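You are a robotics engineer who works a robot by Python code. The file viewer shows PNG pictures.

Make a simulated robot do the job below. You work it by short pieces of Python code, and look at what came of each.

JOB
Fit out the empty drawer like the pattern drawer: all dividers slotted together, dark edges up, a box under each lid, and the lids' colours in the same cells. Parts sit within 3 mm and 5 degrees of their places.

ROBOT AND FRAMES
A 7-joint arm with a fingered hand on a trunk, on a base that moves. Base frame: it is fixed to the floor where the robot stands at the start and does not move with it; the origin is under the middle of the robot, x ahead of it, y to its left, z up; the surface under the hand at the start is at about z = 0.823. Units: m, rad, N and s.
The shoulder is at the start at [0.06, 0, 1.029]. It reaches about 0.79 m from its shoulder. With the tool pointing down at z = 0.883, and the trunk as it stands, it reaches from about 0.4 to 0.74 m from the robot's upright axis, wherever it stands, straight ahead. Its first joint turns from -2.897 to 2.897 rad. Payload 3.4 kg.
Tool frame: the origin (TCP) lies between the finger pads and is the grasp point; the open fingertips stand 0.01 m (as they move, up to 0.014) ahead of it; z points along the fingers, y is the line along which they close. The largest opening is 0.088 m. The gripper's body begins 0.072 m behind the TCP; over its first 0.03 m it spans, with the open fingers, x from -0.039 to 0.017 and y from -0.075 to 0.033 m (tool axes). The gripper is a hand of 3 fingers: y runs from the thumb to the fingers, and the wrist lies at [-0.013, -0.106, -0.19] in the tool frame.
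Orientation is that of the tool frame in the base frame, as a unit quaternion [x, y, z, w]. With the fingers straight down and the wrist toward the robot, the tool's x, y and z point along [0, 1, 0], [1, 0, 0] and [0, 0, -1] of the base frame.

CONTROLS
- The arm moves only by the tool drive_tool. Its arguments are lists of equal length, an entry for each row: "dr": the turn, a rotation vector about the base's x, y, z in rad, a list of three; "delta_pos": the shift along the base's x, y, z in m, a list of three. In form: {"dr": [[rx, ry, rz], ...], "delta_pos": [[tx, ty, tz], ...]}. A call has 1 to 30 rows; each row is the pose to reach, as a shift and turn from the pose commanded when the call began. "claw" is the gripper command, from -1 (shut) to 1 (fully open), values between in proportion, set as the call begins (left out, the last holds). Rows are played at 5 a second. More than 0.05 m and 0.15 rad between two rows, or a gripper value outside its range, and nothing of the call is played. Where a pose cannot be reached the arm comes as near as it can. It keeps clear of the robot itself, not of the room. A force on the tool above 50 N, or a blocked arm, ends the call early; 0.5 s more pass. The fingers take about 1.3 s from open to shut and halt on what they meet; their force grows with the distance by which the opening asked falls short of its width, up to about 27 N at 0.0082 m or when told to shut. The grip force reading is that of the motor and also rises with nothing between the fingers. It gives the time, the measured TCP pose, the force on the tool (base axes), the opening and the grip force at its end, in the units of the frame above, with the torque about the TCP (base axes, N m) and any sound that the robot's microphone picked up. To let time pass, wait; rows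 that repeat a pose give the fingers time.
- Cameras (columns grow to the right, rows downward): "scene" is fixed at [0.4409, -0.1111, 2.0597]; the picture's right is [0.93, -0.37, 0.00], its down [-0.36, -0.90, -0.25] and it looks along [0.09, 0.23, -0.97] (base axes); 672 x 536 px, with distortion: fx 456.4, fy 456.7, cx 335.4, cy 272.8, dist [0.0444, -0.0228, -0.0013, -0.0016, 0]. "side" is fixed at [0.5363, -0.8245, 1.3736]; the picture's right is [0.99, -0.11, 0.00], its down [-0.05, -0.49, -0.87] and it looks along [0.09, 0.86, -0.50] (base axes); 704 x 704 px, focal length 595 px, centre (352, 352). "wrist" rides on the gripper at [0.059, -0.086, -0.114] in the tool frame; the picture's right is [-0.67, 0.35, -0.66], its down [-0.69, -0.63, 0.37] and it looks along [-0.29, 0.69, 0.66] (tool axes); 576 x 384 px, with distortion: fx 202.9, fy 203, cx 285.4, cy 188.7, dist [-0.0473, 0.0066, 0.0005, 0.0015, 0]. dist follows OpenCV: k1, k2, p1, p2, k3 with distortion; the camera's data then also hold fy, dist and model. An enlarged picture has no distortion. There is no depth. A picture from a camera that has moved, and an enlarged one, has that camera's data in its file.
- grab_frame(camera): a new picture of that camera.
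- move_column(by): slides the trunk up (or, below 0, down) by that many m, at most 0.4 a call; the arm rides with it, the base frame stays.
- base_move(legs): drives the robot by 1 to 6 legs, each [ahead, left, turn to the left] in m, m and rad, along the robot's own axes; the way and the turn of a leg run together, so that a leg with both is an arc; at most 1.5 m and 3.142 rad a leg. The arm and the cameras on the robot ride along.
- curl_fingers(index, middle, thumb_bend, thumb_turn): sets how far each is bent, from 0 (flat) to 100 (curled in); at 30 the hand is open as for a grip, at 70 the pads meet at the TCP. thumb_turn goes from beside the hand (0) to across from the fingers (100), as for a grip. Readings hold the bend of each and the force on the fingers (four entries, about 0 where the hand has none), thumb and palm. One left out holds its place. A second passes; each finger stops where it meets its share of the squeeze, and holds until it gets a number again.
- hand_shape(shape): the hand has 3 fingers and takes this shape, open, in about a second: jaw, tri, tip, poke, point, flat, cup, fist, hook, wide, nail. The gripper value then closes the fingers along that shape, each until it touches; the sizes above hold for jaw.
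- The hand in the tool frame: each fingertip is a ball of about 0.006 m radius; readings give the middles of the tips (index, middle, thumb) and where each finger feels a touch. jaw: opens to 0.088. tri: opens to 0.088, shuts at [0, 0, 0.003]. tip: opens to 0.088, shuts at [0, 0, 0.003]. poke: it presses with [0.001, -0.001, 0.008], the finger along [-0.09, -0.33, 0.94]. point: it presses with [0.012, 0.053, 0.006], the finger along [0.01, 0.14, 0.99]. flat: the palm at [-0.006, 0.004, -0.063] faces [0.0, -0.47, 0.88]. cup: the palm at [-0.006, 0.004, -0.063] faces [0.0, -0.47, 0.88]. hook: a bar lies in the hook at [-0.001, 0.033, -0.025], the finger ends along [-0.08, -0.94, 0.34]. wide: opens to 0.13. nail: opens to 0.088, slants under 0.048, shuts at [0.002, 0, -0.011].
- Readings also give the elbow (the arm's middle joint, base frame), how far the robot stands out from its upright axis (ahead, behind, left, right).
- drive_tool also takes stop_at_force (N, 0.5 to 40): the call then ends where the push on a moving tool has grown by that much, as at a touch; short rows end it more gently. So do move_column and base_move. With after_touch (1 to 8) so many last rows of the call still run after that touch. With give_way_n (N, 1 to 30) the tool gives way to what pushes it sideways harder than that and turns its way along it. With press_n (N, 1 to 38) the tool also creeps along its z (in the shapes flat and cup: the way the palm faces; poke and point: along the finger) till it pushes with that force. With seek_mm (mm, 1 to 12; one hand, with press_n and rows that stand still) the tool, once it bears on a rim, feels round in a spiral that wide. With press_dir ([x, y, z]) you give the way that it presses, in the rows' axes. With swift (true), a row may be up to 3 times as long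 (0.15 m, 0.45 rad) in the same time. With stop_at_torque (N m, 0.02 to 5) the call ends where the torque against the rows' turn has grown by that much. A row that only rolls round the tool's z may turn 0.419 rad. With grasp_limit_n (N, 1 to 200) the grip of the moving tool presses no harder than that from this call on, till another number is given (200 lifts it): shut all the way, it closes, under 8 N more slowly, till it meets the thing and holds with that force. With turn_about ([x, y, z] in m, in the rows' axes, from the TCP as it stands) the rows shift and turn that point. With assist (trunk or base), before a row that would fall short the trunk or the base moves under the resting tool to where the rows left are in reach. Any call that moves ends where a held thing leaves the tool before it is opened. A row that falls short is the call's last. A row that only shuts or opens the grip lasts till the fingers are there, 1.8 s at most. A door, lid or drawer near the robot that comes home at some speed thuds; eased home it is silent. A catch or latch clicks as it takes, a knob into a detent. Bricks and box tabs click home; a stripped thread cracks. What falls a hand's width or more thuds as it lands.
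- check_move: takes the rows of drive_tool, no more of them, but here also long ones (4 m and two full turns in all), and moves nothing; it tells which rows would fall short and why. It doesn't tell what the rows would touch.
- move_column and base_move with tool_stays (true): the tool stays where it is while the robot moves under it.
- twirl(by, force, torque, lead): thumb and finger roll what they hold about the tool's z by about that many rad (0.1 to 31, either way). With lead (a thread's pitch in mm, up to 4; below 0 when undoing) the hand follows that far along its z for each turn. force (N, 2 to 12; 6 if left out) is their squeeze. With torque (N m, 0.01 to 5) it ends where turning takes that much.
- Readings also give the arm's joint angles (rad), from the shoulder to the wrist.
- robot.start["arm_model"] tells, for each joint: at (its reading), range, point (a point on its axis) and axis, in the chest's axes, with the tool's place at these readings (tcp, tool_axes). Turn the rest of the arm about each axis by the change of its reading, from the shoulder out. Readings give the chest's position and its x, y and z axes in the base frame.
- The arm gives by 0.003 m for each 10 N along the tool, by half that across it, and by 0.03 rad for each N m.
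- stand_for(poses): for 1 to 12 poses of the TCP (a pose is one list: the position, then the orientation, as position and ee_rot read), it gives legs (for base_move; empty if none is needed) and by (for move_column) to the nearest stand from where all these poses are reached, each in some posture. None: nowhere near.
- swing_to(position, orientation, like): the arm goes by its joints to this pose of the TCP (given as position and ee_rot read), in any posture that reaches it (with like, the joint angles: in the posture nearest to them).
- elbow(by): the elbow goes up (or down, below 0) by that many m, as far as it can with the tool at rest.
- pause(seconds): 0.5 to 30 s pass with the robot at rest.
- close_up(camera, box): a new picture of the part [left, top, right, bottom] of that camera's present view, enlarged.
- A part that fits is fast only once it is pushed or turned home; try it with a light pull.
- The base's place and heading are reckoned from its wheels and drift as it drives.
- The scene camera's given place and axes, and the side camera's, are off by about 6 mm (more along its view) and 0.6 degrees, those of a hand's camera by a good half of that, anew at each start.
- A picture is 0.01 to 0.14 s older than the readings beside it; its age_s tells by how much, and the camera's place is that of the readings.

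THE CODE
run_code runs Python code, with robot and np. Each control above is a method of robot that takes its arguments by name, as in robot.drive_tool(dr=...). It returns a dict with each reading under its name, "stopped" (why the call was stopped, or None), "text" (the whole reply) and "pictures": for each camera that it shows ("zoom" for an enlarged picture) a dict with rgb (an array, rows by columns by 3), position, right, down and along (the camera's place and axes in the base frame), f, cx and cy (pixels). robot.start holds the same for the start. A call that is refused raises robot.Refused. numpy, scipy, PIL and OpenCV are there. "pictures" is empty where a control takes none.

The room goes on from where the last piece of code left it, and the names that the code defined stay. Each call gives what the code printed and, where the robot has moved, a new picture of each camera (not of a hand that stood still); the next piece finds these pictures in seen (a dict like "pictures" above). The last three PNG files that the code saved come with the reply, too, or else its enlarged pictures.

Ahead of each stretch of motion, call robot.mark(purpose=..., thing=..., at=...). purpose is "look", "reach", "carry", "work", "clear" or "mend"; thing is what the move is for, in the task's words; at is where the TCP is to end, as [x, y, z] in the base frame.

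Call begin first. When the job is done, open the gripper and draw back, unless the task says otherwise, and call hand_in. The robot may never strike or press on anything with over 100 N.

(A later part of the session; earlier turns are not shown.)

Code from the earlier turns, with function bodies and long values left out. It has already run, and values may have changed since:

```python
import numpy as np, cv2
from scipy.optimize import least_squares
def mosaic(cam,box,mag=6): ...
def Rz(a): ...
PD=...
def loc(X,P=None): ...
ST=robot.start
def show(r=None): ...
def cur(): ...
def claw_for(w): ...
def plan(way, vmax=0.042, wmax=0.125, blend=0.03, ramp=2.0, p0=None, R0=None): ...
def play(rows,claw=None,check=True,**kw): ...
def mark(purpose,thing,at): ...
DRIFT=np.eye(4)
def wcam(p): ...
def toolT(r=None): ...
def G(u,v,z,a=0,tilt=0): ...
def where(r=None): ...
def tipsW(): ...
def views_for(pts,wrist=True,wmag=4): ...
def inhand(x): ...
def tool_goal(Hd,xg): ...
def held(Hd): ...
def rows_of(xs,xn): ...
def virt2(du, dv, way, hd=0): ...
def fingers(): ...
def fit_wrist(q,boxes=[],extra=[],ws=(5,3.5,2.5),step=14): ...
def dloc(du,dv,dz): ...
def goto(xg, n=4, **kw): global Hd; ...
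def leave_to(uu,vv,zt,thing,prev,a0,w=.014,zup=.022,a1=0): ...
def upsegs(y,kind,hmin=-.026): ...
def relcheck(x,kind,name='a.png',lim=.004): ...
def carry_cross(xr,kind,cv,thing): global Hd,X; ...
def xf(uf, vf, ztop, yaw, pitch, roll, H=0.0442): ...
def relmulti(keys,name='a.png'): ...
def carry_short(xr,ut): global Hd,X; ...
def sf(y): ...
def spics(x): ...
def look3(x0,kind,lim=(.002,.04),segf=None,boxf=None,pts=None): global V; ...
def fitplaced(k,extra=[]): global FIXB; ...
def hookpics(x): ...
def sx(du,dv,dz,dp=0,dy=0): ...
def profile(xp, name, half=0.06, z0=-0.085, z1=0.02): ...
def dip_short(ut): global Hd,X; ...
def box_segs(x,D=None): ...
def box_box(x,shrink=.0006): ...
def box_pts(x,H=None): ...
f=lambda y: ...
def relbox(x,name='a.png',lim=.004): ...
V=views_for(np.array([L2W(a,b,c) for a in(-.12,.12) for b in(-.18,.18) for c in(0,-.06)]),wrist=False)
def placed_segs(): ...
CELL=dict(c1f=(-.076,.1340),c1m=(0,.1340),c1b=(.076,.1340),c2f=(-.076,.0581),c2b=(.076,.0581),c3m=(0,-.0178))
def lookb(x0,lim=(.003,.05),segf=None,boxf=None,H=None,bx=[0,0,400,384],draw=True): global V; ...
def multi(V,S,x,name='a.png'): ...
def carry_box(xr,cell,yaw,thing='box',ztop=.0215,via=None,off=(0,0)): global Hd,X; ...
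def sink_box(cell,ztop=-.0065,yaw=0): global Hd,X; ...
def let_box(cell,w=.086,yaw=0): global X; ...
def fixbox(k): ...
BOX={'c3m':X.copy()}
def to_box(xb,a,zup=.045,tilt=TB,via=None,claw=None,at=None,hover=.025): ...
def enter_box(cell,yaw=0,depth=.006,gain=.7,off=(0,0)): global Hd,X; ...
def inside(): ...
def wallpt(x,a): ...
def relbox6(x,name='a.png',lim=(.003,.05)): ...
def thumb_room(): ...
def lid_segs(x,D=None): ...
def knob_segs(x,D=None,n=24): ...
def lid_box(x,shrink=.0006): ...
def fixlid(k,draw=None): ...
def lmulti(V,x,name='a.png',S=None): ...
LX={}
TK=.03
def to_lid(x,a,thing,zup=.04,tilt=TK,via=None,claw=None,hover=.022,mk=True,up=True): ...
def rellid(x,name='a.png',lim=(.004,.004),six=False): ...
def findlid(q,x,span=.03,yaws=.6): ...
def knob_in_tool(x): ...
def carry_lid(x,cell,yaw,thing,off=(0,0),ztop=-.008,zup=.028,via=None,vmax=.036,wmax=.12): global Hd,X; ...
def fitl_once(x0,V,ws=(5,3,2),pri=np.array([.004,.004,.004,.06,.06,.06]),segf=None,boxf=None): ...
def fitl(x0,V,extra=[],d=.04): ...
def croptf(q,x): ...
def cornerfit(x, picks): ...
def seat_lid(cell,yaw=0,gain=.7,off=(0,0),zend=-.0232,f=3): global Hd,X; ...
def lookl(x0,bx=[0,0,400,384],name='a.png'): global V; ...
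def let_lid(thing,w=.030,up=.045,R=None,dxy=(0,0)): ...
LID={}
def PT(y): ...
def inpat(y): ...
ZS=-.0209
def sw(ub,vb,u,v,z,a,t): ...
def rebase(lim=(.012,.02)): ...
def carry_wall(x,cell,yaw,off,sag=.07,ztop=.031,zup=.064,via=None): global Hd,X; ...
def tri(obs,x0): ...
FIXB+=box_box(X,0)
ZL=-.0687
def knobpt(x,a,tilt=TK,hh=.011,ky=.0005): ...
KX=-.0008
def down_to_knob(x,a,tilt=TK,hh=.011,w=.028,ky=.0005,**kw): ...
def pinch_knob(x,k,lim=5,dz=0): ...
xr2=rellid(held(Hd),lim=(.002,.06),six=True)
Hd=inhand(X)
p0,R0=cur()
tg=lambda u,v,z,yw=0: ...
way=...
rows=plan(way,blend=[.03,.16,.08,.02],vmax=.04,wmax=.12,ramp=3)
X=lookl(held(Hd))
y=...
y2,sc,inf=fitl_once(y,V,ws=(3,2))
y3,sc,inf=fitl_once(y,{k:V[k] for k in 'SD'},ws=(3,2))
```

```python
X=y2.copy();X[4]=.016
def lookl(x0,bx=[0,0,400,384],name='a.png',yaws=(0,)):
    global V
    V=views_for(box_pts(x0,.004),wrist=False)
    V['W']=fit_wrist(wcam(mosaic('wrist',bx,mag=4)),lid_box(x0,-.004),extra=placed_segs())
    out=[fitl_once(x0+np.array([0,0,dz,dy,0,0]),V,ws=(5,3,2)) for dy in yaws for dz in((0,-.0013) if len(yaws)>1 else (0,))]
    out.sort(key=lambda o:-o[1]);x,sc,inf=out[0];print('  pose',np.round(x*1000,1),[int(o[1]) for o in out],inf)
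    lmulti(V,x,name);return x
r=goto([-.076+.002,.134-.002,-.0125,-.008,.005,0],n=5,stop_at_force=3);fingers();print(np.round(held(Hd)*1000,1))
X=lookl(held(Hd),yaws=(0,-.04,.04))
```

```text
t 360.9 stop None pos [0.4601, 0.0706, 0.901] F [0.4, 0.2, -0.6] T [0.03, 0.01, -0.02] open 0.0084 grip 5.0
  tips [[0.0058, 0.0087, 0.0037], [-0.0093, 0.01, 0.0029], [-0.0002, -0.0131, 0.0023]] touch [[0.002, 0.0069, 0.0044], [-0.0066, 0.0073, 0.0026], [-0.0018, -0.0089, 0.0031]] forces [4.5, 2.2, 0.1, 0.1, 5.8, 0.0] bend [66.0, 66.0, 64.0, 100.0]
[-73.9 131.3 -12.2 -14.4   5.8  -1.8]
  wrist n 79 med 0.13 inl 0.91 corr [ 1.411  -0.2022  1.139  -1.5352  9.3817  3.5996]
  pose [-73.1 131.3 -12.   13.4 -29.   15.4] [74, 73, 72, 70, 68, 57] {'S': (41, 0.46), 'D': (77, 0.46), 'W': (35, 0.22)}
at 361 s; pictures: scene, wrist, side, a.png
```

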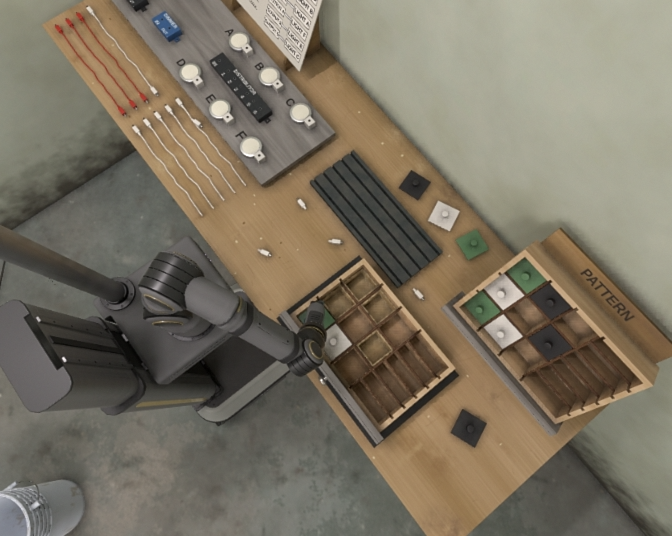

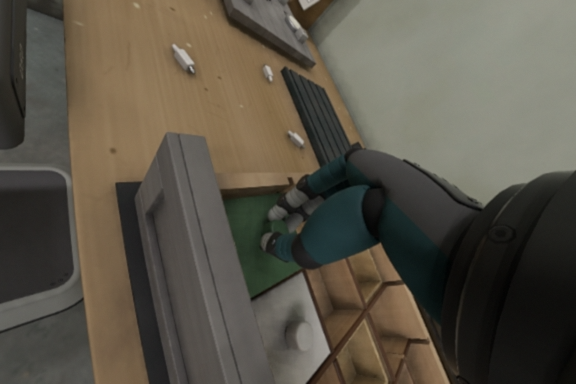

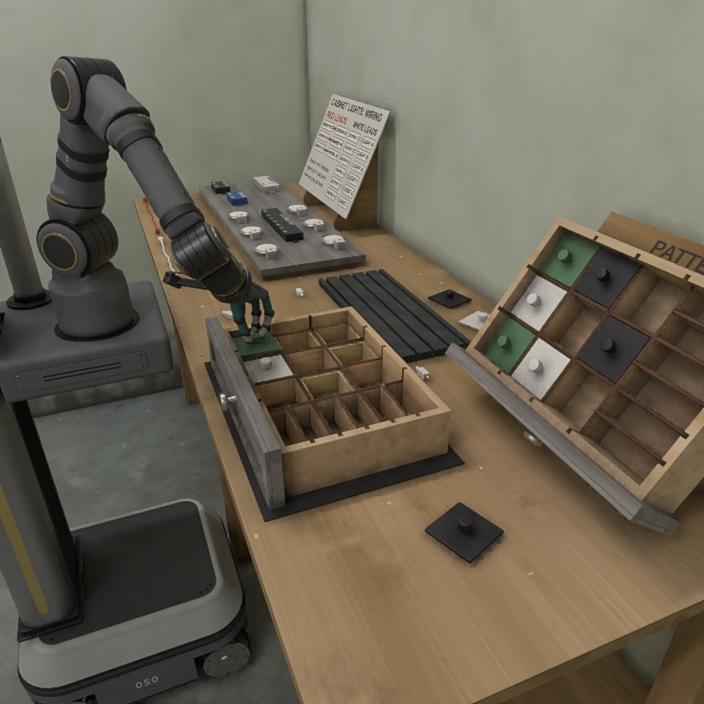

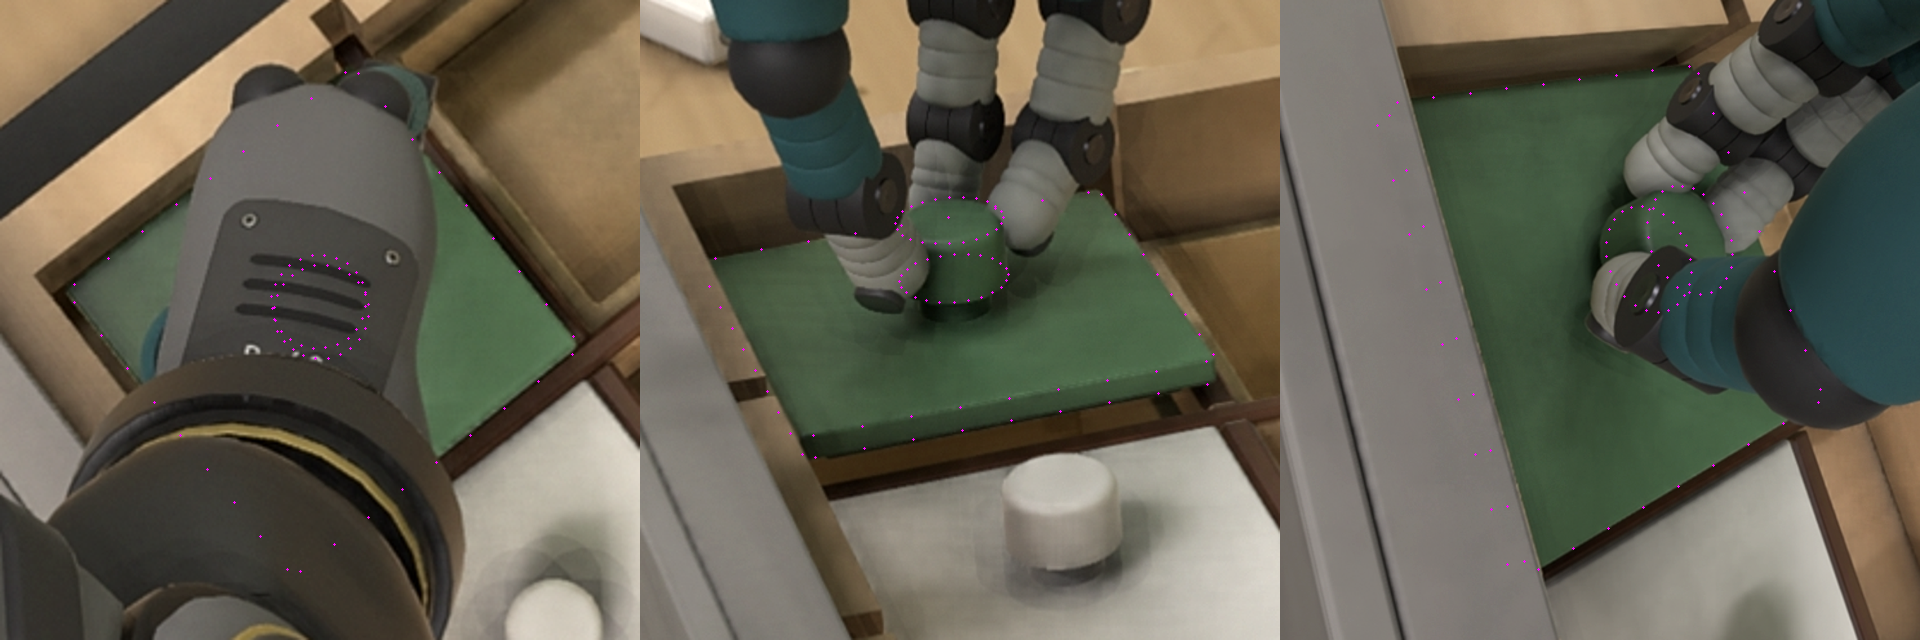

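```python
X[4]=-.015;X[5]=.008
def seat_lid(cell,yaw=0,gain=.7,off=(0,0),zend=-.0228,f=3.5):
    global X,Hd
    Hd=inhand(X);u,v=np.array(CELL[cell])*.3+BOX[cell][:2]*.7+off;k=1-gain
    g=lambda z:np.array([u,v,z,yaw+(X[3]-yaw)*k,X[4]*k,X[5]*k])
    z1=min(X[2]-.0005,-.0135)
    xs=[X+(g(z1)-X)*.45,g(z1),g(-.0152),g(-.0172),g(-.0192),g(-.021),g(zend)]
    r=play(rows_of(np.array(xs),X),stop_at_force=f);show();fingers();print('  predicted',np.round(held(Hd)*1000,1))
def looks(x0,name='a.png'):
    # fixed cameras only
    global V
    V=views_for(box_pts(x0,.004),wrist=False)
    out=[fitl_once(x0+np.array([0,0,dz,0,0,0]),V,ws=(4,3,2),pri=np.array([.003,.003,.003,.03,.03,.03])) for dz in(0,-.001,.001)]
    out.sort(key=lambda o:-o[1]);x,sc,inf=out[0];print('  pose',np.round(x*1000,1),[(int(o[1]),round(o[0][2]*1000,1)) for o in out],inf)
    V['W']=wcam(mosaic('wrist',[170,140,370,340],mag=4));lmulti(V,x,name);return x
seat_lid('c1f')
X=looks(held(Hd))
```

```text
t 363.1 stop stopped in row 7: the force on the tool changed by as much as was asked; the commanded pose now lies on the row's line, as far along as the tool got pos [0.4545, 0.0725, 0.893] F [0.9, -0.1, 1.5] T [-0.01, 0.02, 0.0] open 0.0076 grip 4.9
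  tips [[0.0051, 0.0071, 0.0031], [-0.0093, 0.0113, 0.0037], [0.0011, -0.0133, 0.0035]] touch [[0.0034, 0.0063, 0.0041], [-0.0072, 0.0063, 0.0026], [0.0007, -0.0086, 0.0029]] forces [4.4, 2.7, 0.1, 0.0, 5.6, 0.0] bend [66.0, 66.0, 65.0, 100.0]
  predicted [-77.8 134.8 -20.1  13.3  -9.6   1.8]
  pose [-77.3 134.9 -21.   14.6   3.5  10.9] [(48, np.float64(-21.0)), (41, np.float64(-20.4)), (39, np.float64(-20.1))] {'S': (33, 0.22), 'D': (30, 0.11)}
at 363 s; pictures: scene, wrist, side, a.png
```

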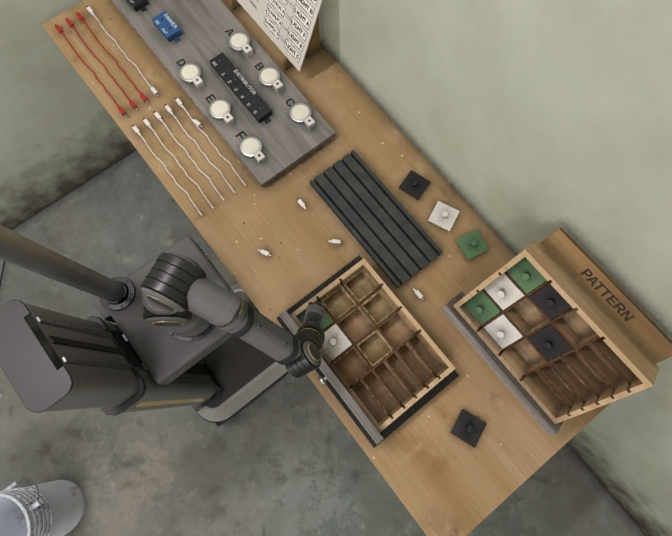

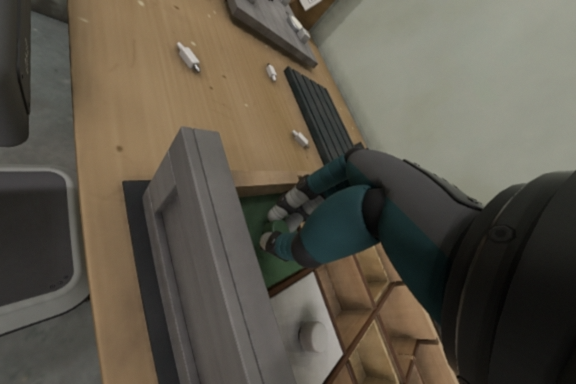

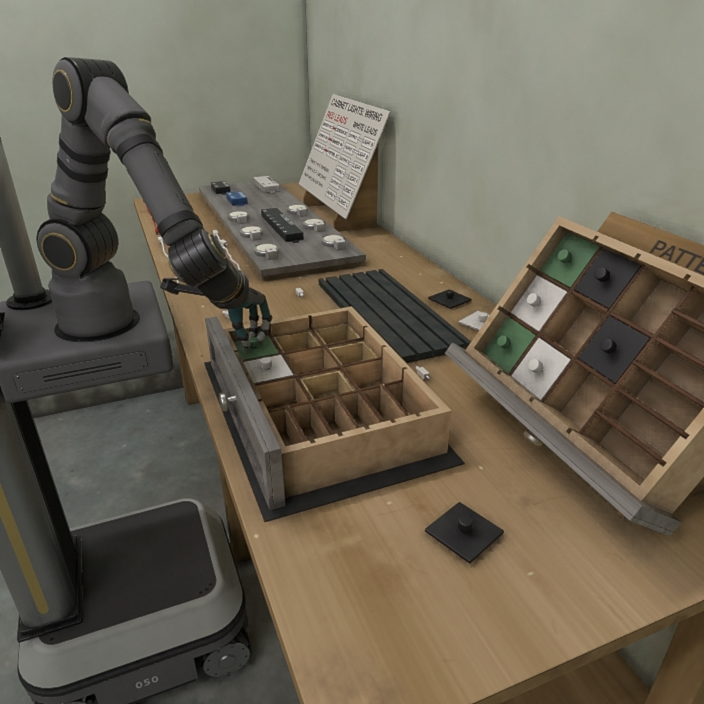

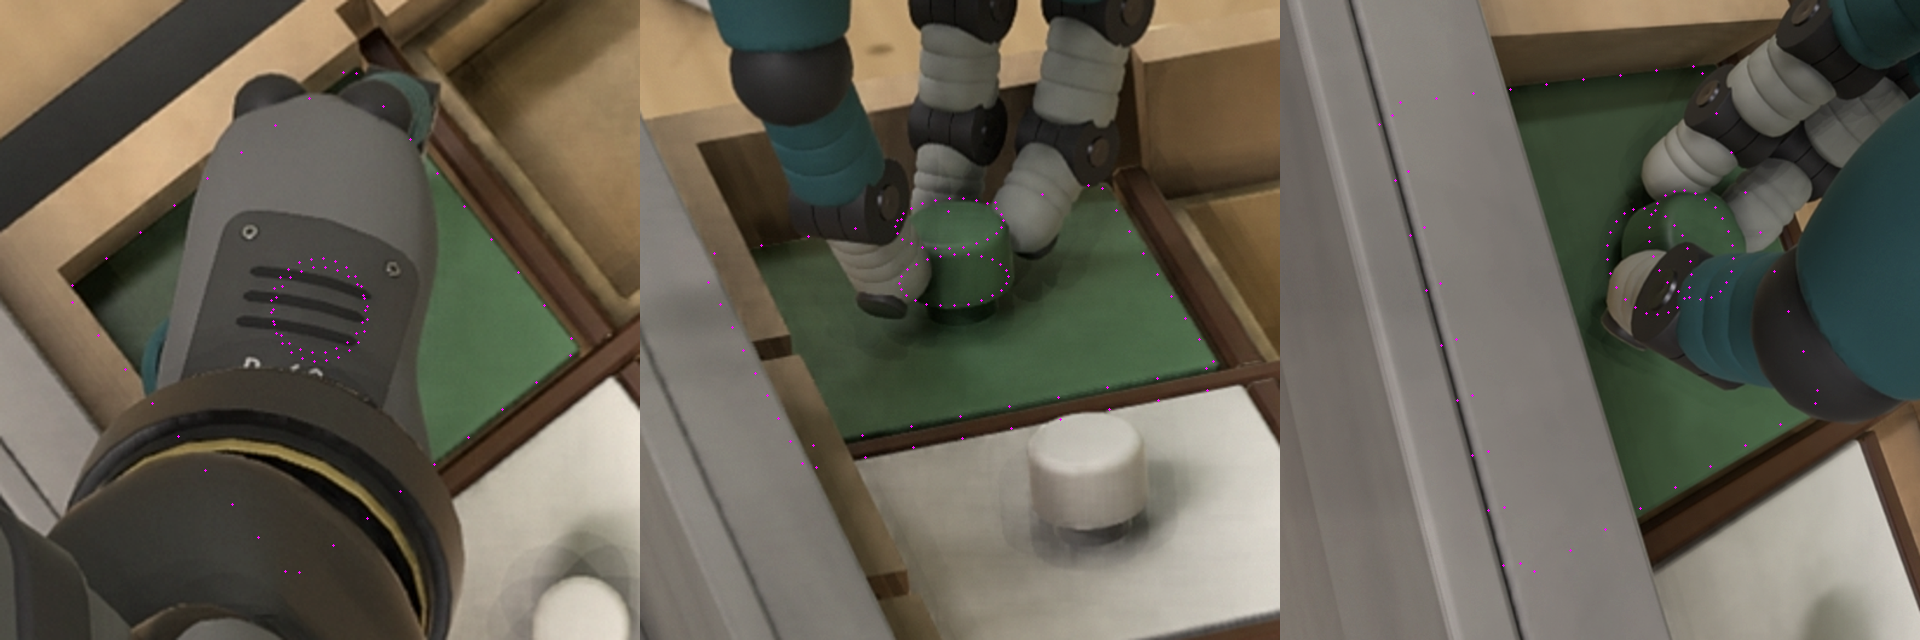

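```python
let_lid('green lid',w=.024,up=.042,dxy=(.02,0))
LID['c1f']=looks(np.r_[-.0766,.1344,ZS,0,0,0])
xl=LX['k1'].copy();xl[2]=ZL
for t_ in(.2,.22,.24,.26):
    tt=knobpt(xl+[.003,0,.002,0,0,0],-.11,t_,.0118,-.001);print(t_,virt2(0,0,[G(.2,.2,.04,.2,.15),G(tt[0],tt[1],-.02,-.11,t_),G(*tt,-.11,t_)])[:120])
```

```text
t 365.0 stop None pos [0.4738, 0.0812, 0.9352] F [-0.7, -0.4, 0.2] T [-0.02, 0.02, 0.0] open 0.0255 grip 0.1
(array([-0.0576,  0.1399,  0.0391]), array([ 0.0187, -0.042 ,  0.6651]))
  pose [-76.6 134.7 -20.9   2.1  -0.1   0.3] [(63, np.float64(-20.9)), (61, np.float64(-20.9)), (61, np.float64(-20.9))] {'S': (27, 0.4), 'D': (54, 0.07)}
0.2 would fall short: row 3, 4 (row 3: the arm is stretched; short by 0.007 m and 0.017 rad; no clear posture reaches the la
0.22 would fall short: row 4 (row 4: the arm is stretched; short by 0.021 m and 0.0 rad; no clear posture reaches the last po
0.24 every row is in reach

0.26 every row is in reach
at 365 s; pictures: scene, wrist, side, a.png
```

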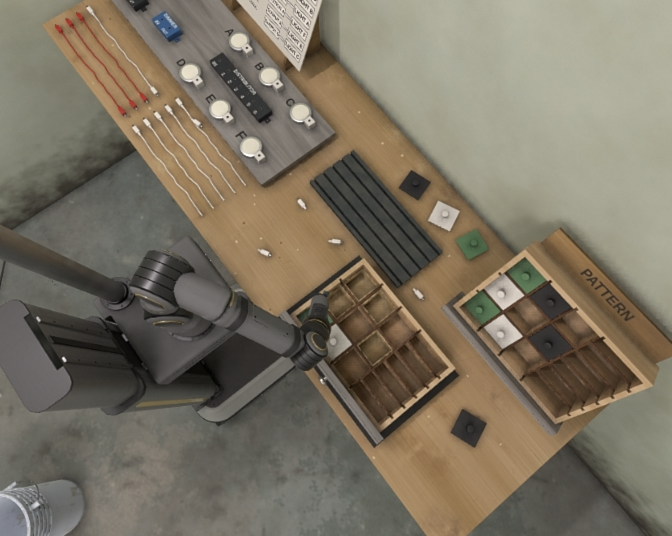

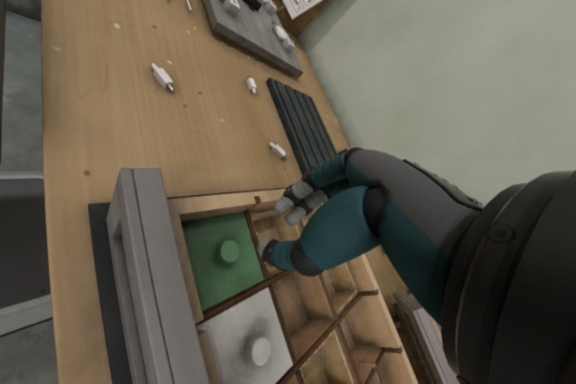

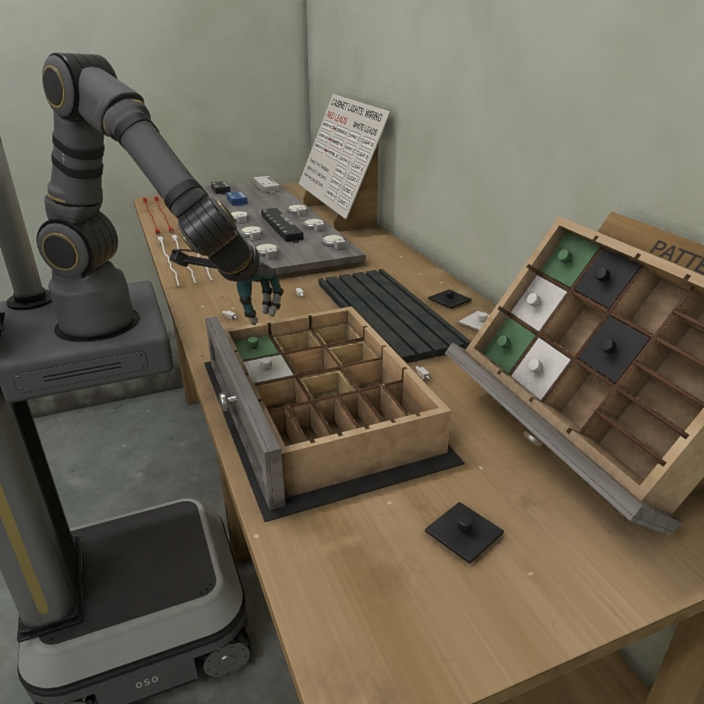

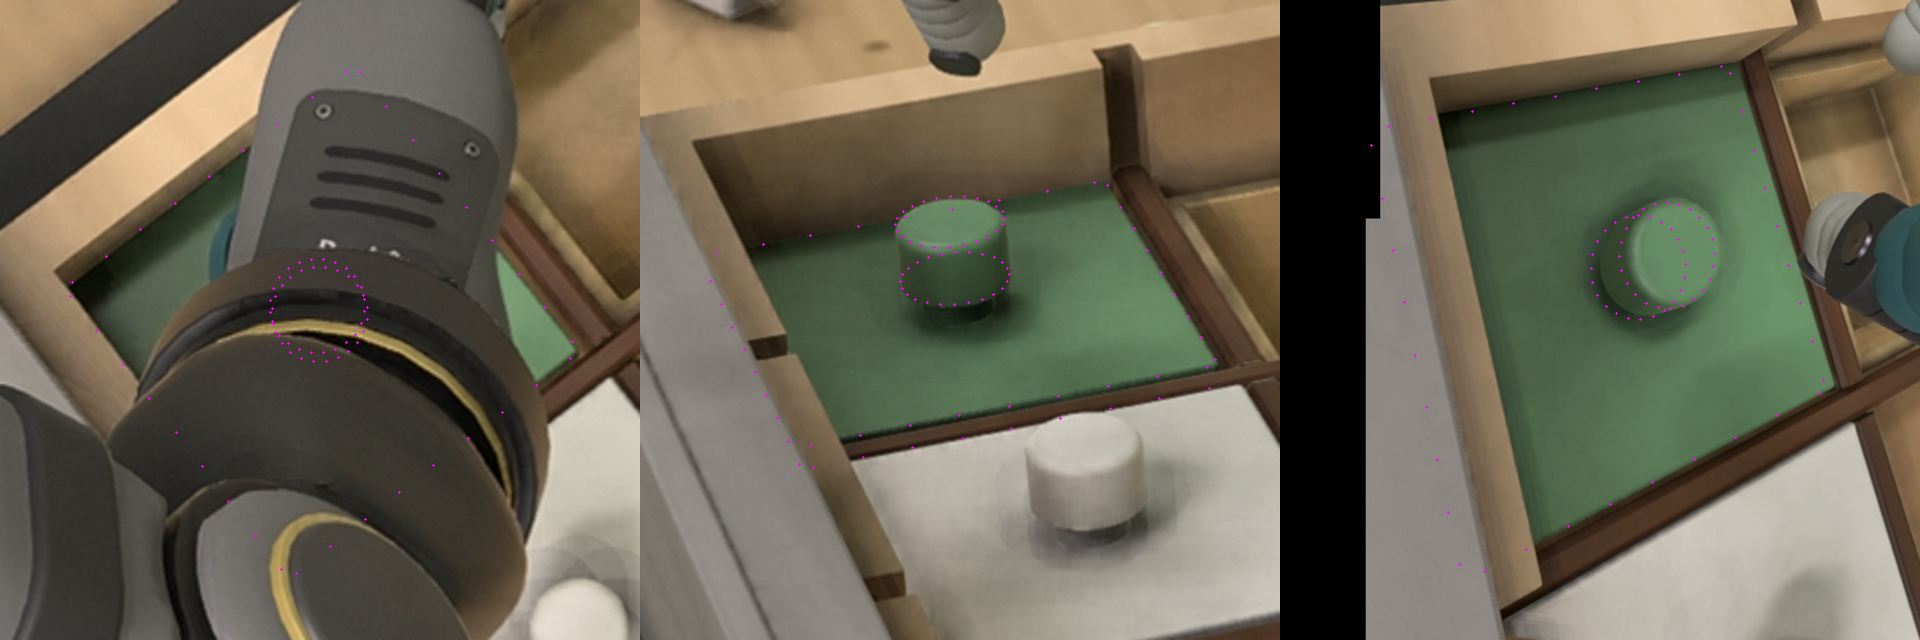

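```python
FIXB+=lid_box(LID['c1f'],0)
a=-.11;TF=.25
t=knobpt(xl+[.002,0,.002,0,0,0],a,TF,.0118,-.001);p0,R0=cur();mark('reach','black lid',G(*t)[0])
rows=plan([G(t[0]-.05,t[1]-.012,.02,a,TF),G(t[0],t[1],t[2]+.02,a,TF)],blend=.045,vmax=.042,wmax=.13,ramp=3);print(len(rows))
r=play(rows,claw=claw_for(.03));show();print(where(),ST['joint angles'])
xr=rellid(xl+[.002,0,.002,0,0,0],lim=(.005,.01));knob_in_tool(xr)
```

```text
15
t 369.1 stop None pos [0.8725, 0.337, 0.8636] F [0.8, -0.6, -0.5] T [0.03, 0.0, 0.02] open 0.0302 grip 0.1
(array([ 0.397 ,  0.2731, -0.0325]), array([-0.0082, -0.2467, -0.118 ])) [-0.023, 1.374, -0.656, 0.475, 0.899, 0.513, -0.302]
   {'W': (123, 0.13, 0.99)}
  pose [393.9 274.9 -67.7 293.1   0.    0. ]  seen - known mm [-1.98  0.41 -1.01 -2.33  0.    0.  ]
  knob in tool [ 1.2 -9.  22.7]
at 369 s; pictures: scene, wrist, side, a.png
```

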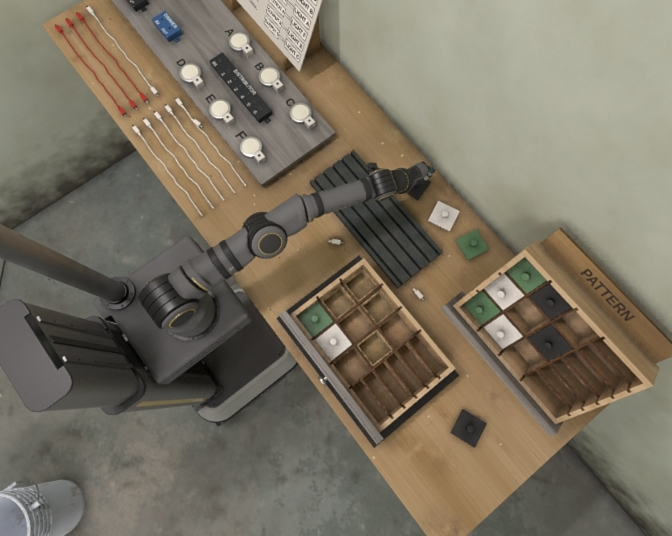

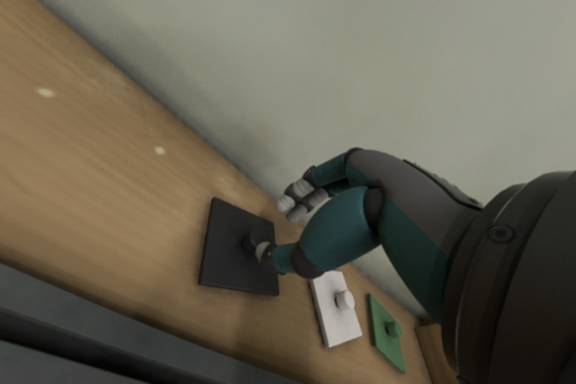

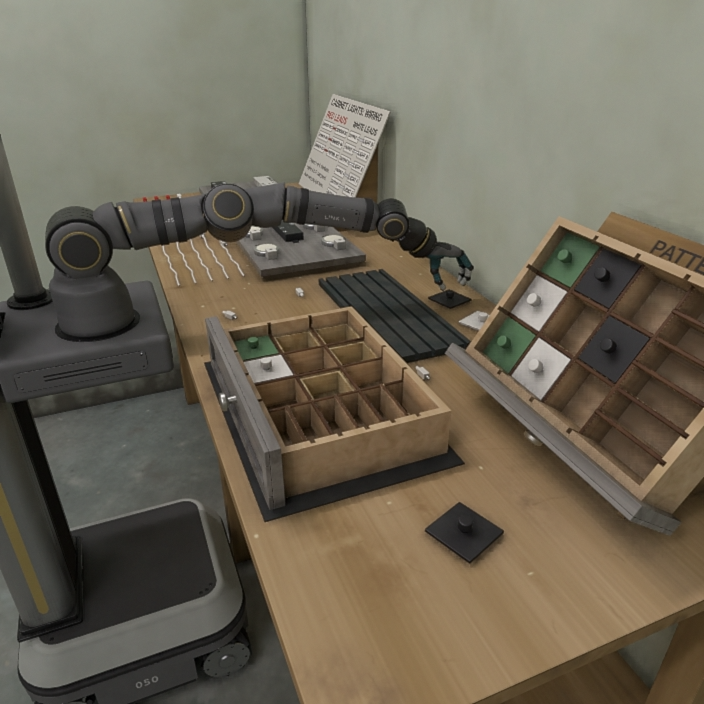

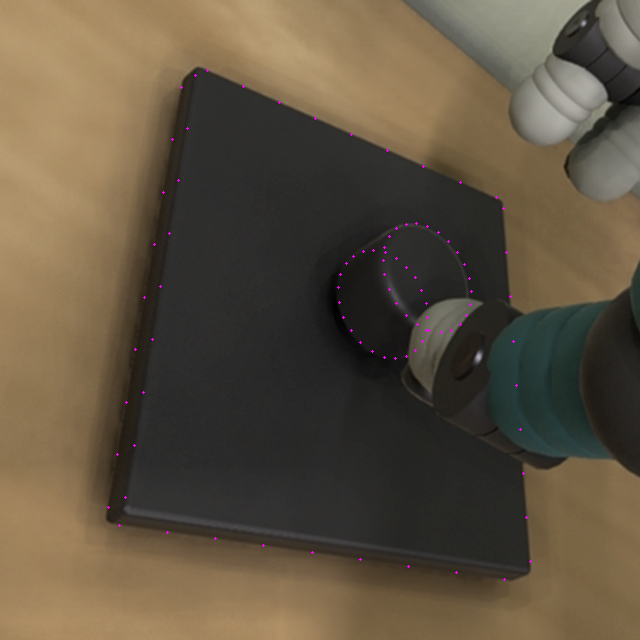

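```python
def down_to_knob(x,a,tilt=TK,hh=.011,w=.028,ky=.0005,**kw):
    t=knobpt(x,a,tilt,hh,ky);z=where()[0][2]
    r=play(plan([G(t[0],t[1],z-.003,a,tilt),G(*t,a,tilt)],vmax=.008,blend=.004,ramp=1.5),claw=None if w is None else claw_for(w),**kw);show();print(where());fingers()
    y=rellid(x,lim=(.003,.01));k=knob_in_tool(y);tipheights(y);return y,k
def tipheights(y): print('  tips above plate',np.round([(loc(p)[2]-y[2])*1000 for p in tipsW()],1),'from axis',np.round([np.linalg.norm(loc(p)[:2]-y[:2])*1000 for p in tipsW()],1))
xr,k=down_to_knob(xr,a,TF,.0118,.026,-.001,stop_at_force=2.5)
```

```text
t 370.6 stop None pos [0.8688, 0.339, 0.8435] F [-0.3, 0.1, 0.6] T [0.0, 0.01, 0.01] open 0.027 grip 0.1
(array([ 0.394 ,  0.2761, -0.0526]), array([-0.0106, -0.2535, -0.1079]))
  tips [[0.0055, 0.0186, 0.0031], [-0.0084, 0.0194, 0.0026], [0.0006, -0.0198, 0.0028]] touch [None, None, [0.0037, -0.0216, 0.0101]] forces [0.1, 0.0, 0.0, 0.0, 0.9, 0.0] bend [58.0, 58.0, 57.0, 100.0]
   {'W': (125, 0.15, 0.94)}
  pose [393.3 278.  -66.9 293.2   0.    0. ]  seen - known mm [-0.58  3.18  0.81  0.13  0.    0.  ]
  knob in tool [ 1.9 -1.6  3. ]
  tips above plate [16.  16.6  6.6] from axis [20.  22.7 17.7]
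at 371 s; pictures: scene, wrist, side, a.png
```

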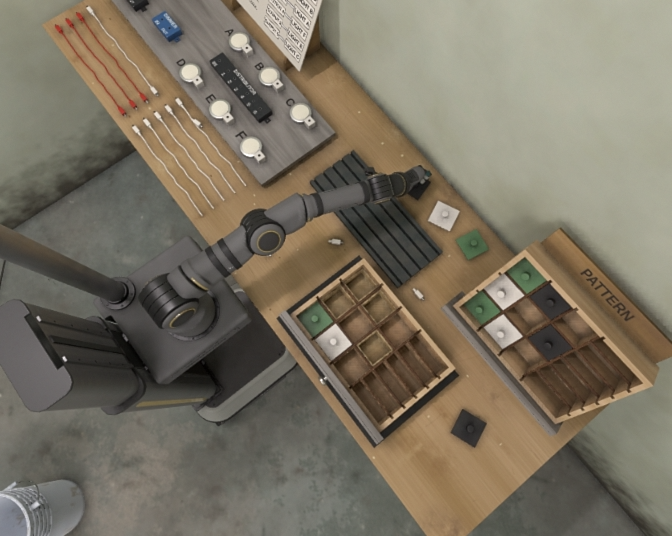

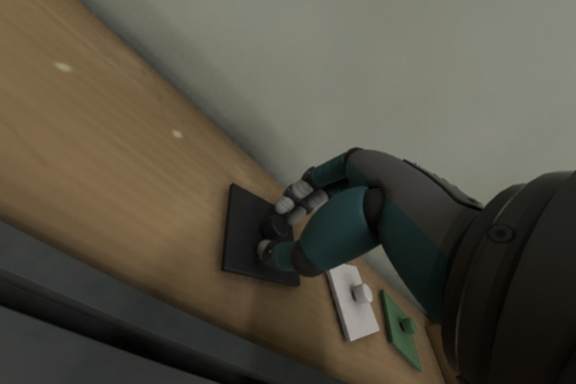

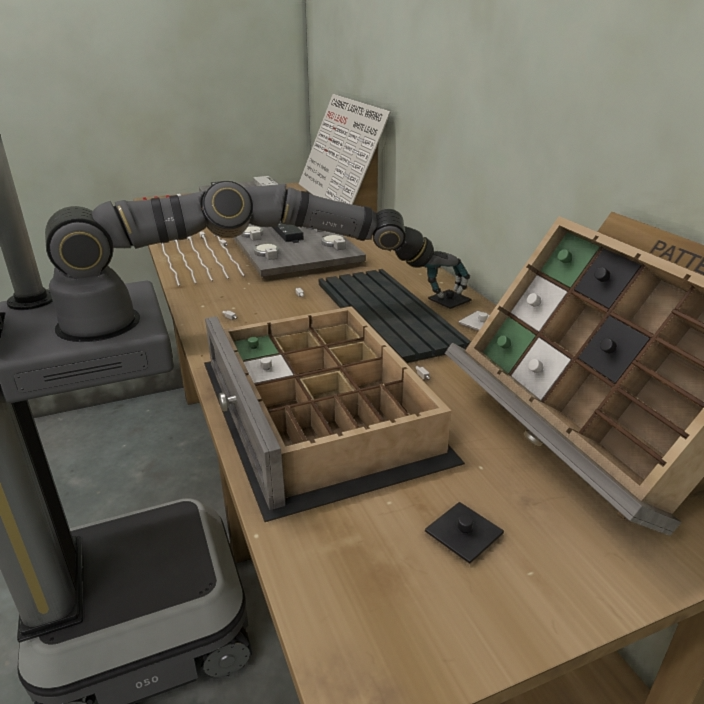

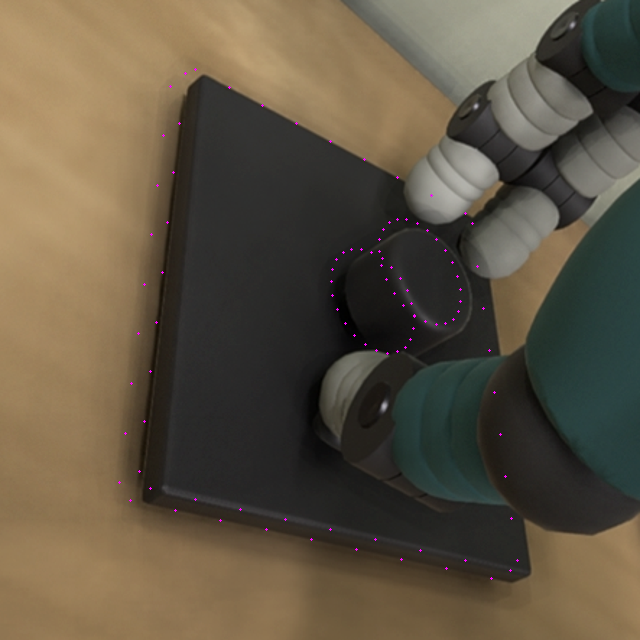

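```python
def rellid2(x,name='a.png',yaws=(0,),six=False):
    q=wcam(mosaic('wrist',[150,120,380,350],mag=4));Vw={'W':q};out=[]
    pri=np.array([.003,.003,.0012,.05]+([.03,.03] if six else [.002,.002]))
    Rm=Rz(-PD['yaw'])@(DRIFT@toolT())[:3,:3]
    for dy in yaws:
        for dx in(0,-.0015,.0015):
            out.append(fitl_once(x+np.r_[Rm@[dx,0,0],dy,0,0],Vw,ws=(5,3,2),pri=pri))
    out.sort(key=lambda o:-o[1]);y=out[0][0];lmulti(Vw,y,name)
    print('  pose',np.round(y*1000,1),'change',np.round((y-x)*1000,1),[(int(o[1]),np.round((o[0]-y)[:2]*1000,1).tolist()) for o in out[:4]]);return y
xr=rellid2(np.array([.3939,.2749,-.0677,.2931,0,0]));k=knob_in_tool(xr);tipheights(xr)
```

```text
pose [393.9 277.3 -67.3 294.9   0.4  -6.8] change [-0.   2.4  0.4  1.8  0.4 -6.8] [(102, [0.0, 0.0]), (97, [0.4, -1.7]), (81, [-1.0, -1.0])]
  knob in tool [ 1.1 -1.2  3.5]
  tips above plate [16.4 17.1  7.1] from axis [19.5 21.9 18.2]
at 371 s; pictures: a.png
```

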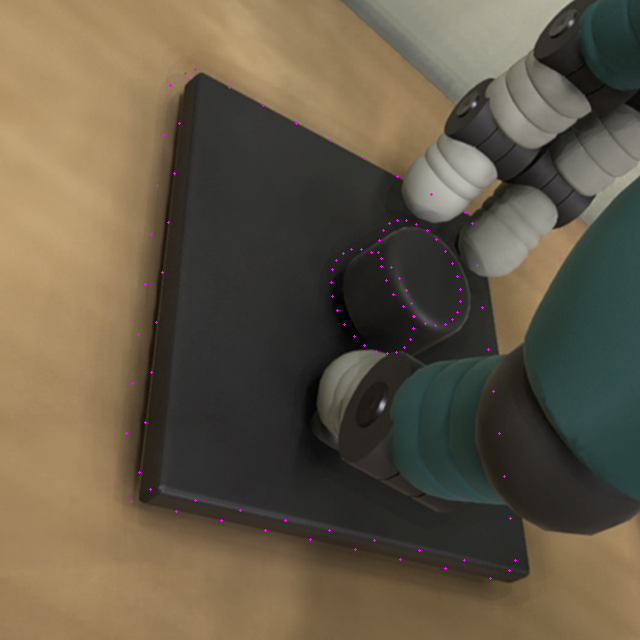

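```python
lid_sil=lambda x:[s for s in lid_segs(x) if s[3]!='top']
def rellid2(x,name='a.png',yaws=(0,),six=False):
    q=wcam(mosaic('wrist',[150,120,380,350],mag=4));Vw={'W':q};out=[]
    pri=np.array([.003,.003,.0012,.05]+([.03,.03] if six else [.001,.001]))
    Rm=Rz(-PD['yaw'])@(DRIFT@toolT())[:3,:3]
    for dy in yaws:
        for dx in(0,-.0015,.0015):
            out.append(fitl_once(x+np.r_[Rm@[dx,0,0],dy,0,0],Vw,ws=(6,3,2),pri=pri,segf=lid_sil))
    out.sort(key=lambda o:-o[1]);y=out[0][0];lmulti(Vw,y,name)
    print('  pose',np.round(y*1000,1),'change',np.round((y-x)*1000,1),[(int(o[1]),np.round((o[0]-y)[:2]*1000,1).tolist()) for o in out[:4]]);return y
xr=rellid2(np.array([.3939,.2749,-.0677,.2931,0,0]));k=knob_in_tool(xr);tipheights(xr)
```

```text
pose [394.1 275.7 -66.9 292.4   0.   -0. ] change [ 0.2  0.8  0.8 -0.7  0.  -0. ] [(83, [0.0, 0.0]), (83, [-0.0, 0.0]), (70, [-1.4, -0.3])]
  knob in tool [-0.4 -0.7  3.3]
  tips above plate [16.  16.6  6.6] from axis [19.5 20.9 18.6]
at 371 s; pictures: a.png
```

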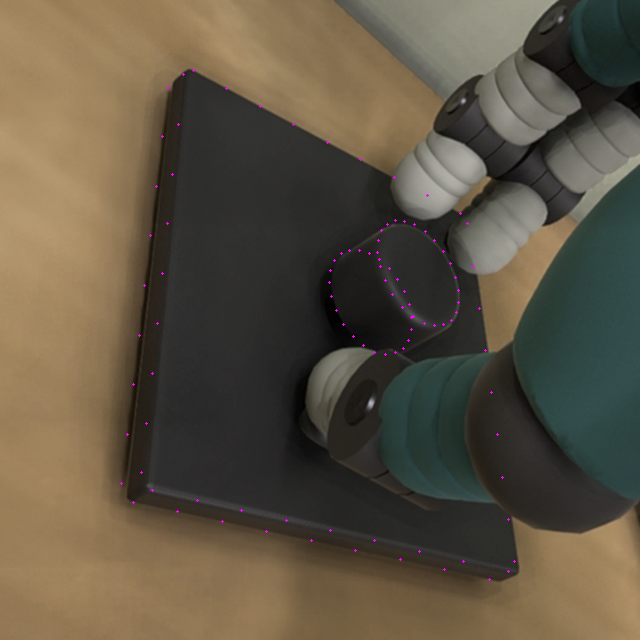

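```python
def pinch_knob(x,k,lim=5,dz=0):
    Rm=cur()[1].as_matrix();ex=k[0]-KX;d=Rm@np.array([ex if abs(ex)>.0007 else 0,0,0])
    r=play([np.r_[d,0,0,0],np.r_[d+[0,0,dz/2],0,0,0]]+[np.r_[d+[0,0,dz],0,0,0]]*2,claw=-1,check=False,grasp_limit_n=lim);show();fingers()
    y=rellid2(x,yaws=(0,-.05,.05),six=True);knob_in_tool(y);tipheights(y);return y
xr2=pinch_knob(xr,k,dz=-.0007)
```

```text
t 372.5 stop None pos [0.87, 0.3384, 0.8431] F [0.1, -0.4, 1.1] T [-0.02, 0.03, -0.01] open 0.01 grip 4.1
  tips [[0.0046, 0.0107, 0.0042], [-0.0093, 0.0106, 0.0032], [0.0002, -0.0148, 0.0025]] touch [[0.0023, 0.007, 0.0027], [-0.0062, 0.0057, 0.0023], [-0.0002, -0.0101, 0.004]] forces [3.5, 1.5, 0.0, 0.0, 4.4, 0.1] bend [65.0, 67.0, 63.0, 100.0]
  pose [395.2 275.9 -68.6 286.9 -12.9  10.2] change [  1.1   0.2  -1.7  -5.6 -13.   10.3] [(82, [0.0, 0.0]), (82, [-0.0, 0.0]), (74, [-3.8, 2.5]), (68, [-0.7, -2.4])]
  knob in tool [ 0.9 -1.   4.5]
  tips above plate [14.2 15.1  9.4] from axis [11.9 14.8 13.8]
at 373 s; pictures: scene, wrist, side, a.png
```

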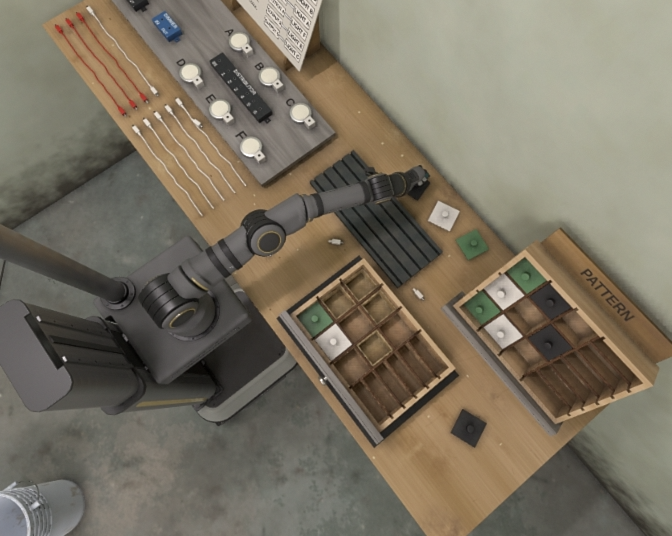

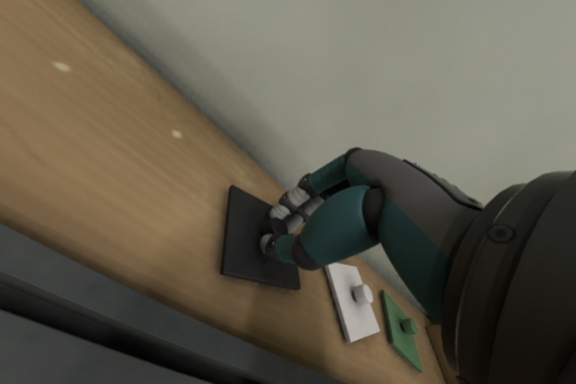

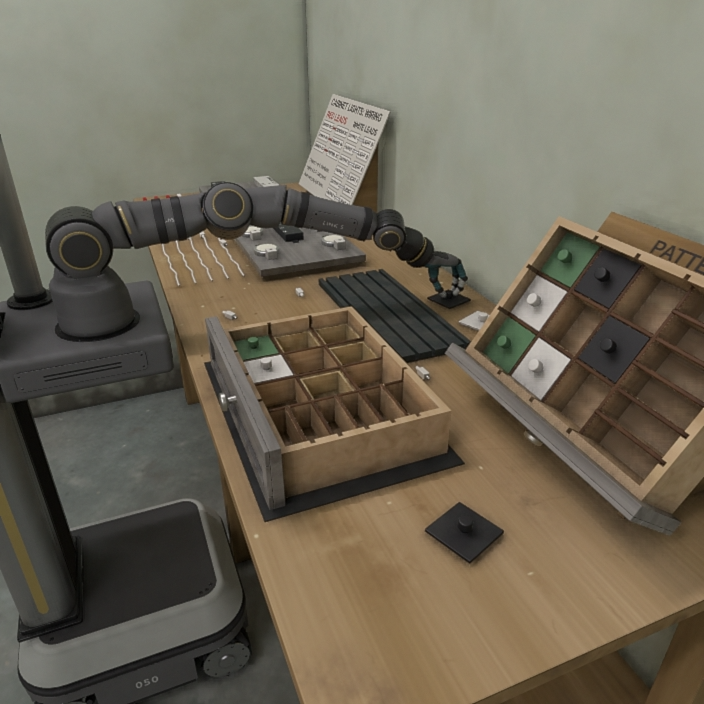

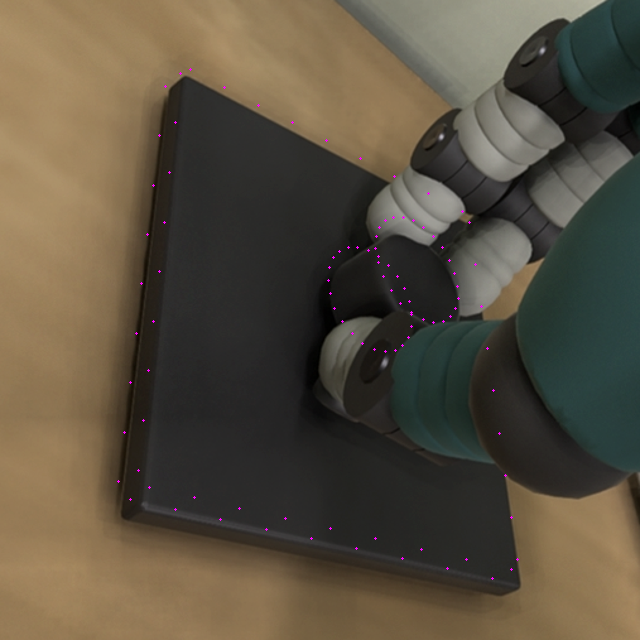

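```python
def knob_from_tips(z):
    T=np.array([loc(p) for p in tipsW()]);s=least_squares(lambda c:np.linalg.norm(T[:,:2]-c,axis=1)-.013,T[:,:2].mean(0));return np.r_[s.x,z]
X=np.r_[knob_from_tips(-.0672),.29,0,0];print(X)
def carry_far(X,cell,thing,off,zup=.028,ztop=-.008,yaw=0,via=None):
    global Hd
    Hd=inhand(X);p0,R0=cur();assert ST['grasp_force']>3
    tg=lambda u,v,z:tool_goal(Hd,np.array([u,v,z,yaw,0,0]));u,v=np.array(CELL[cell])+off
    mark('carry',thing,tg(*CELL[cell],ZS)[0])
    way=[(p0+np.array(dloc(-.012,0,.085))[:3],R0)]+(via or [])+[tg(u,v,zup),tg(u,v,ztop)]
    rows=plan(way,blend=[.05]+[.08]*len(via or [])+[.02],vmax=.036,wmax=.11,ramp=3);print(len(rows))
    path=np.array([loc((DRIFT@np.r_[p0+r_[:3],1])[:3])-[0,0,.0225] for r_ in rows]);print(np.round(path,3).tolist())
    over=(path[:,0]<.175)&(np.hypot(path[:,0]-u,path[:,1]-v)>.012);assert path[over,2].min()>.009
    r=play(rows);show();print(where(),ST['joint angles']);fingers();print(np.round(held(Hd)*1000,1))
carry_far(X,'c2b','black lid',(-.008,0))
X=lookl(held(Hd),yaws=(0,-.06,.06))
```

```text
[ 0.3946  0.2733 -0.0672  0.29    0.      0.    ]
17
[[0.394, 0.275, -0.07], [0.392, 0.275, -0.053], [0.387, 0.275, -0.025], [0.37, 0.266, 0.002], [0.343, 0.247, 0.011], [0.314, 0.228, 0.012], [0.286, 0.209, 0.013], [0.258, 0.189, 0.014], [0.229, 0.17, 0.014], [0.201, 0.15, 0.015], [0.173, 0.131, 0.016], [0.144, 0.112, 0.017], [0.116, 0.092, 0.018], [0.088, 0.073, 0.019], [0.069, 0.06, 0.007], [0.069, 0.06, -0.011], [0.069, 0.06, -0.016]]
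t 377.2 stop None pos [0.6168, 0.0388, 0.901] F [-0.2, 0.9, -0.4] T [-0.02, 0.0, 0.0] open 0.0112 grip 5.2
(array([0.0677, 0.059 , 0.0049]), array([-0.0543, -0.2476, -0.3975])) [0.546, 0.319, -0.262, 2.093, 1.927, 0.384, -2.145]
  tips [[0.0048, 0.01, 0.0025], [-0.0086, 0.0084, 0.0022], [-0.0001, -0.014, 0.0021]] touch [[0.0029, 0.0074, 0.0034], [-0.0061, 0.0056, 0.0032], [-0.0002, -0.0104, 0.0028]] forces [3.3, 1.8, 0.0, 0.0, 4.4, 0.1] bend [66.0, 67.0, 63.0, 100.0]
[66.7 57.2 -9.3 -3.5 -5.6  4.5]
  wrist n 494 med 0.23 inl 0.98 corr [-0.1224 -0.1109 -0.1093  0.5124 -1.6386  0.6189]
  pose [ 66.9  57.6 -10.7   2.7 -13.9 -72.6] [140, 98, 92, 60, 56, 53] {'S': (54, 0.57), 'D': (81, 0.53), 'W': (117, 0.24)}
at 377 s; pictures: scene, wrist, side, a.png
```

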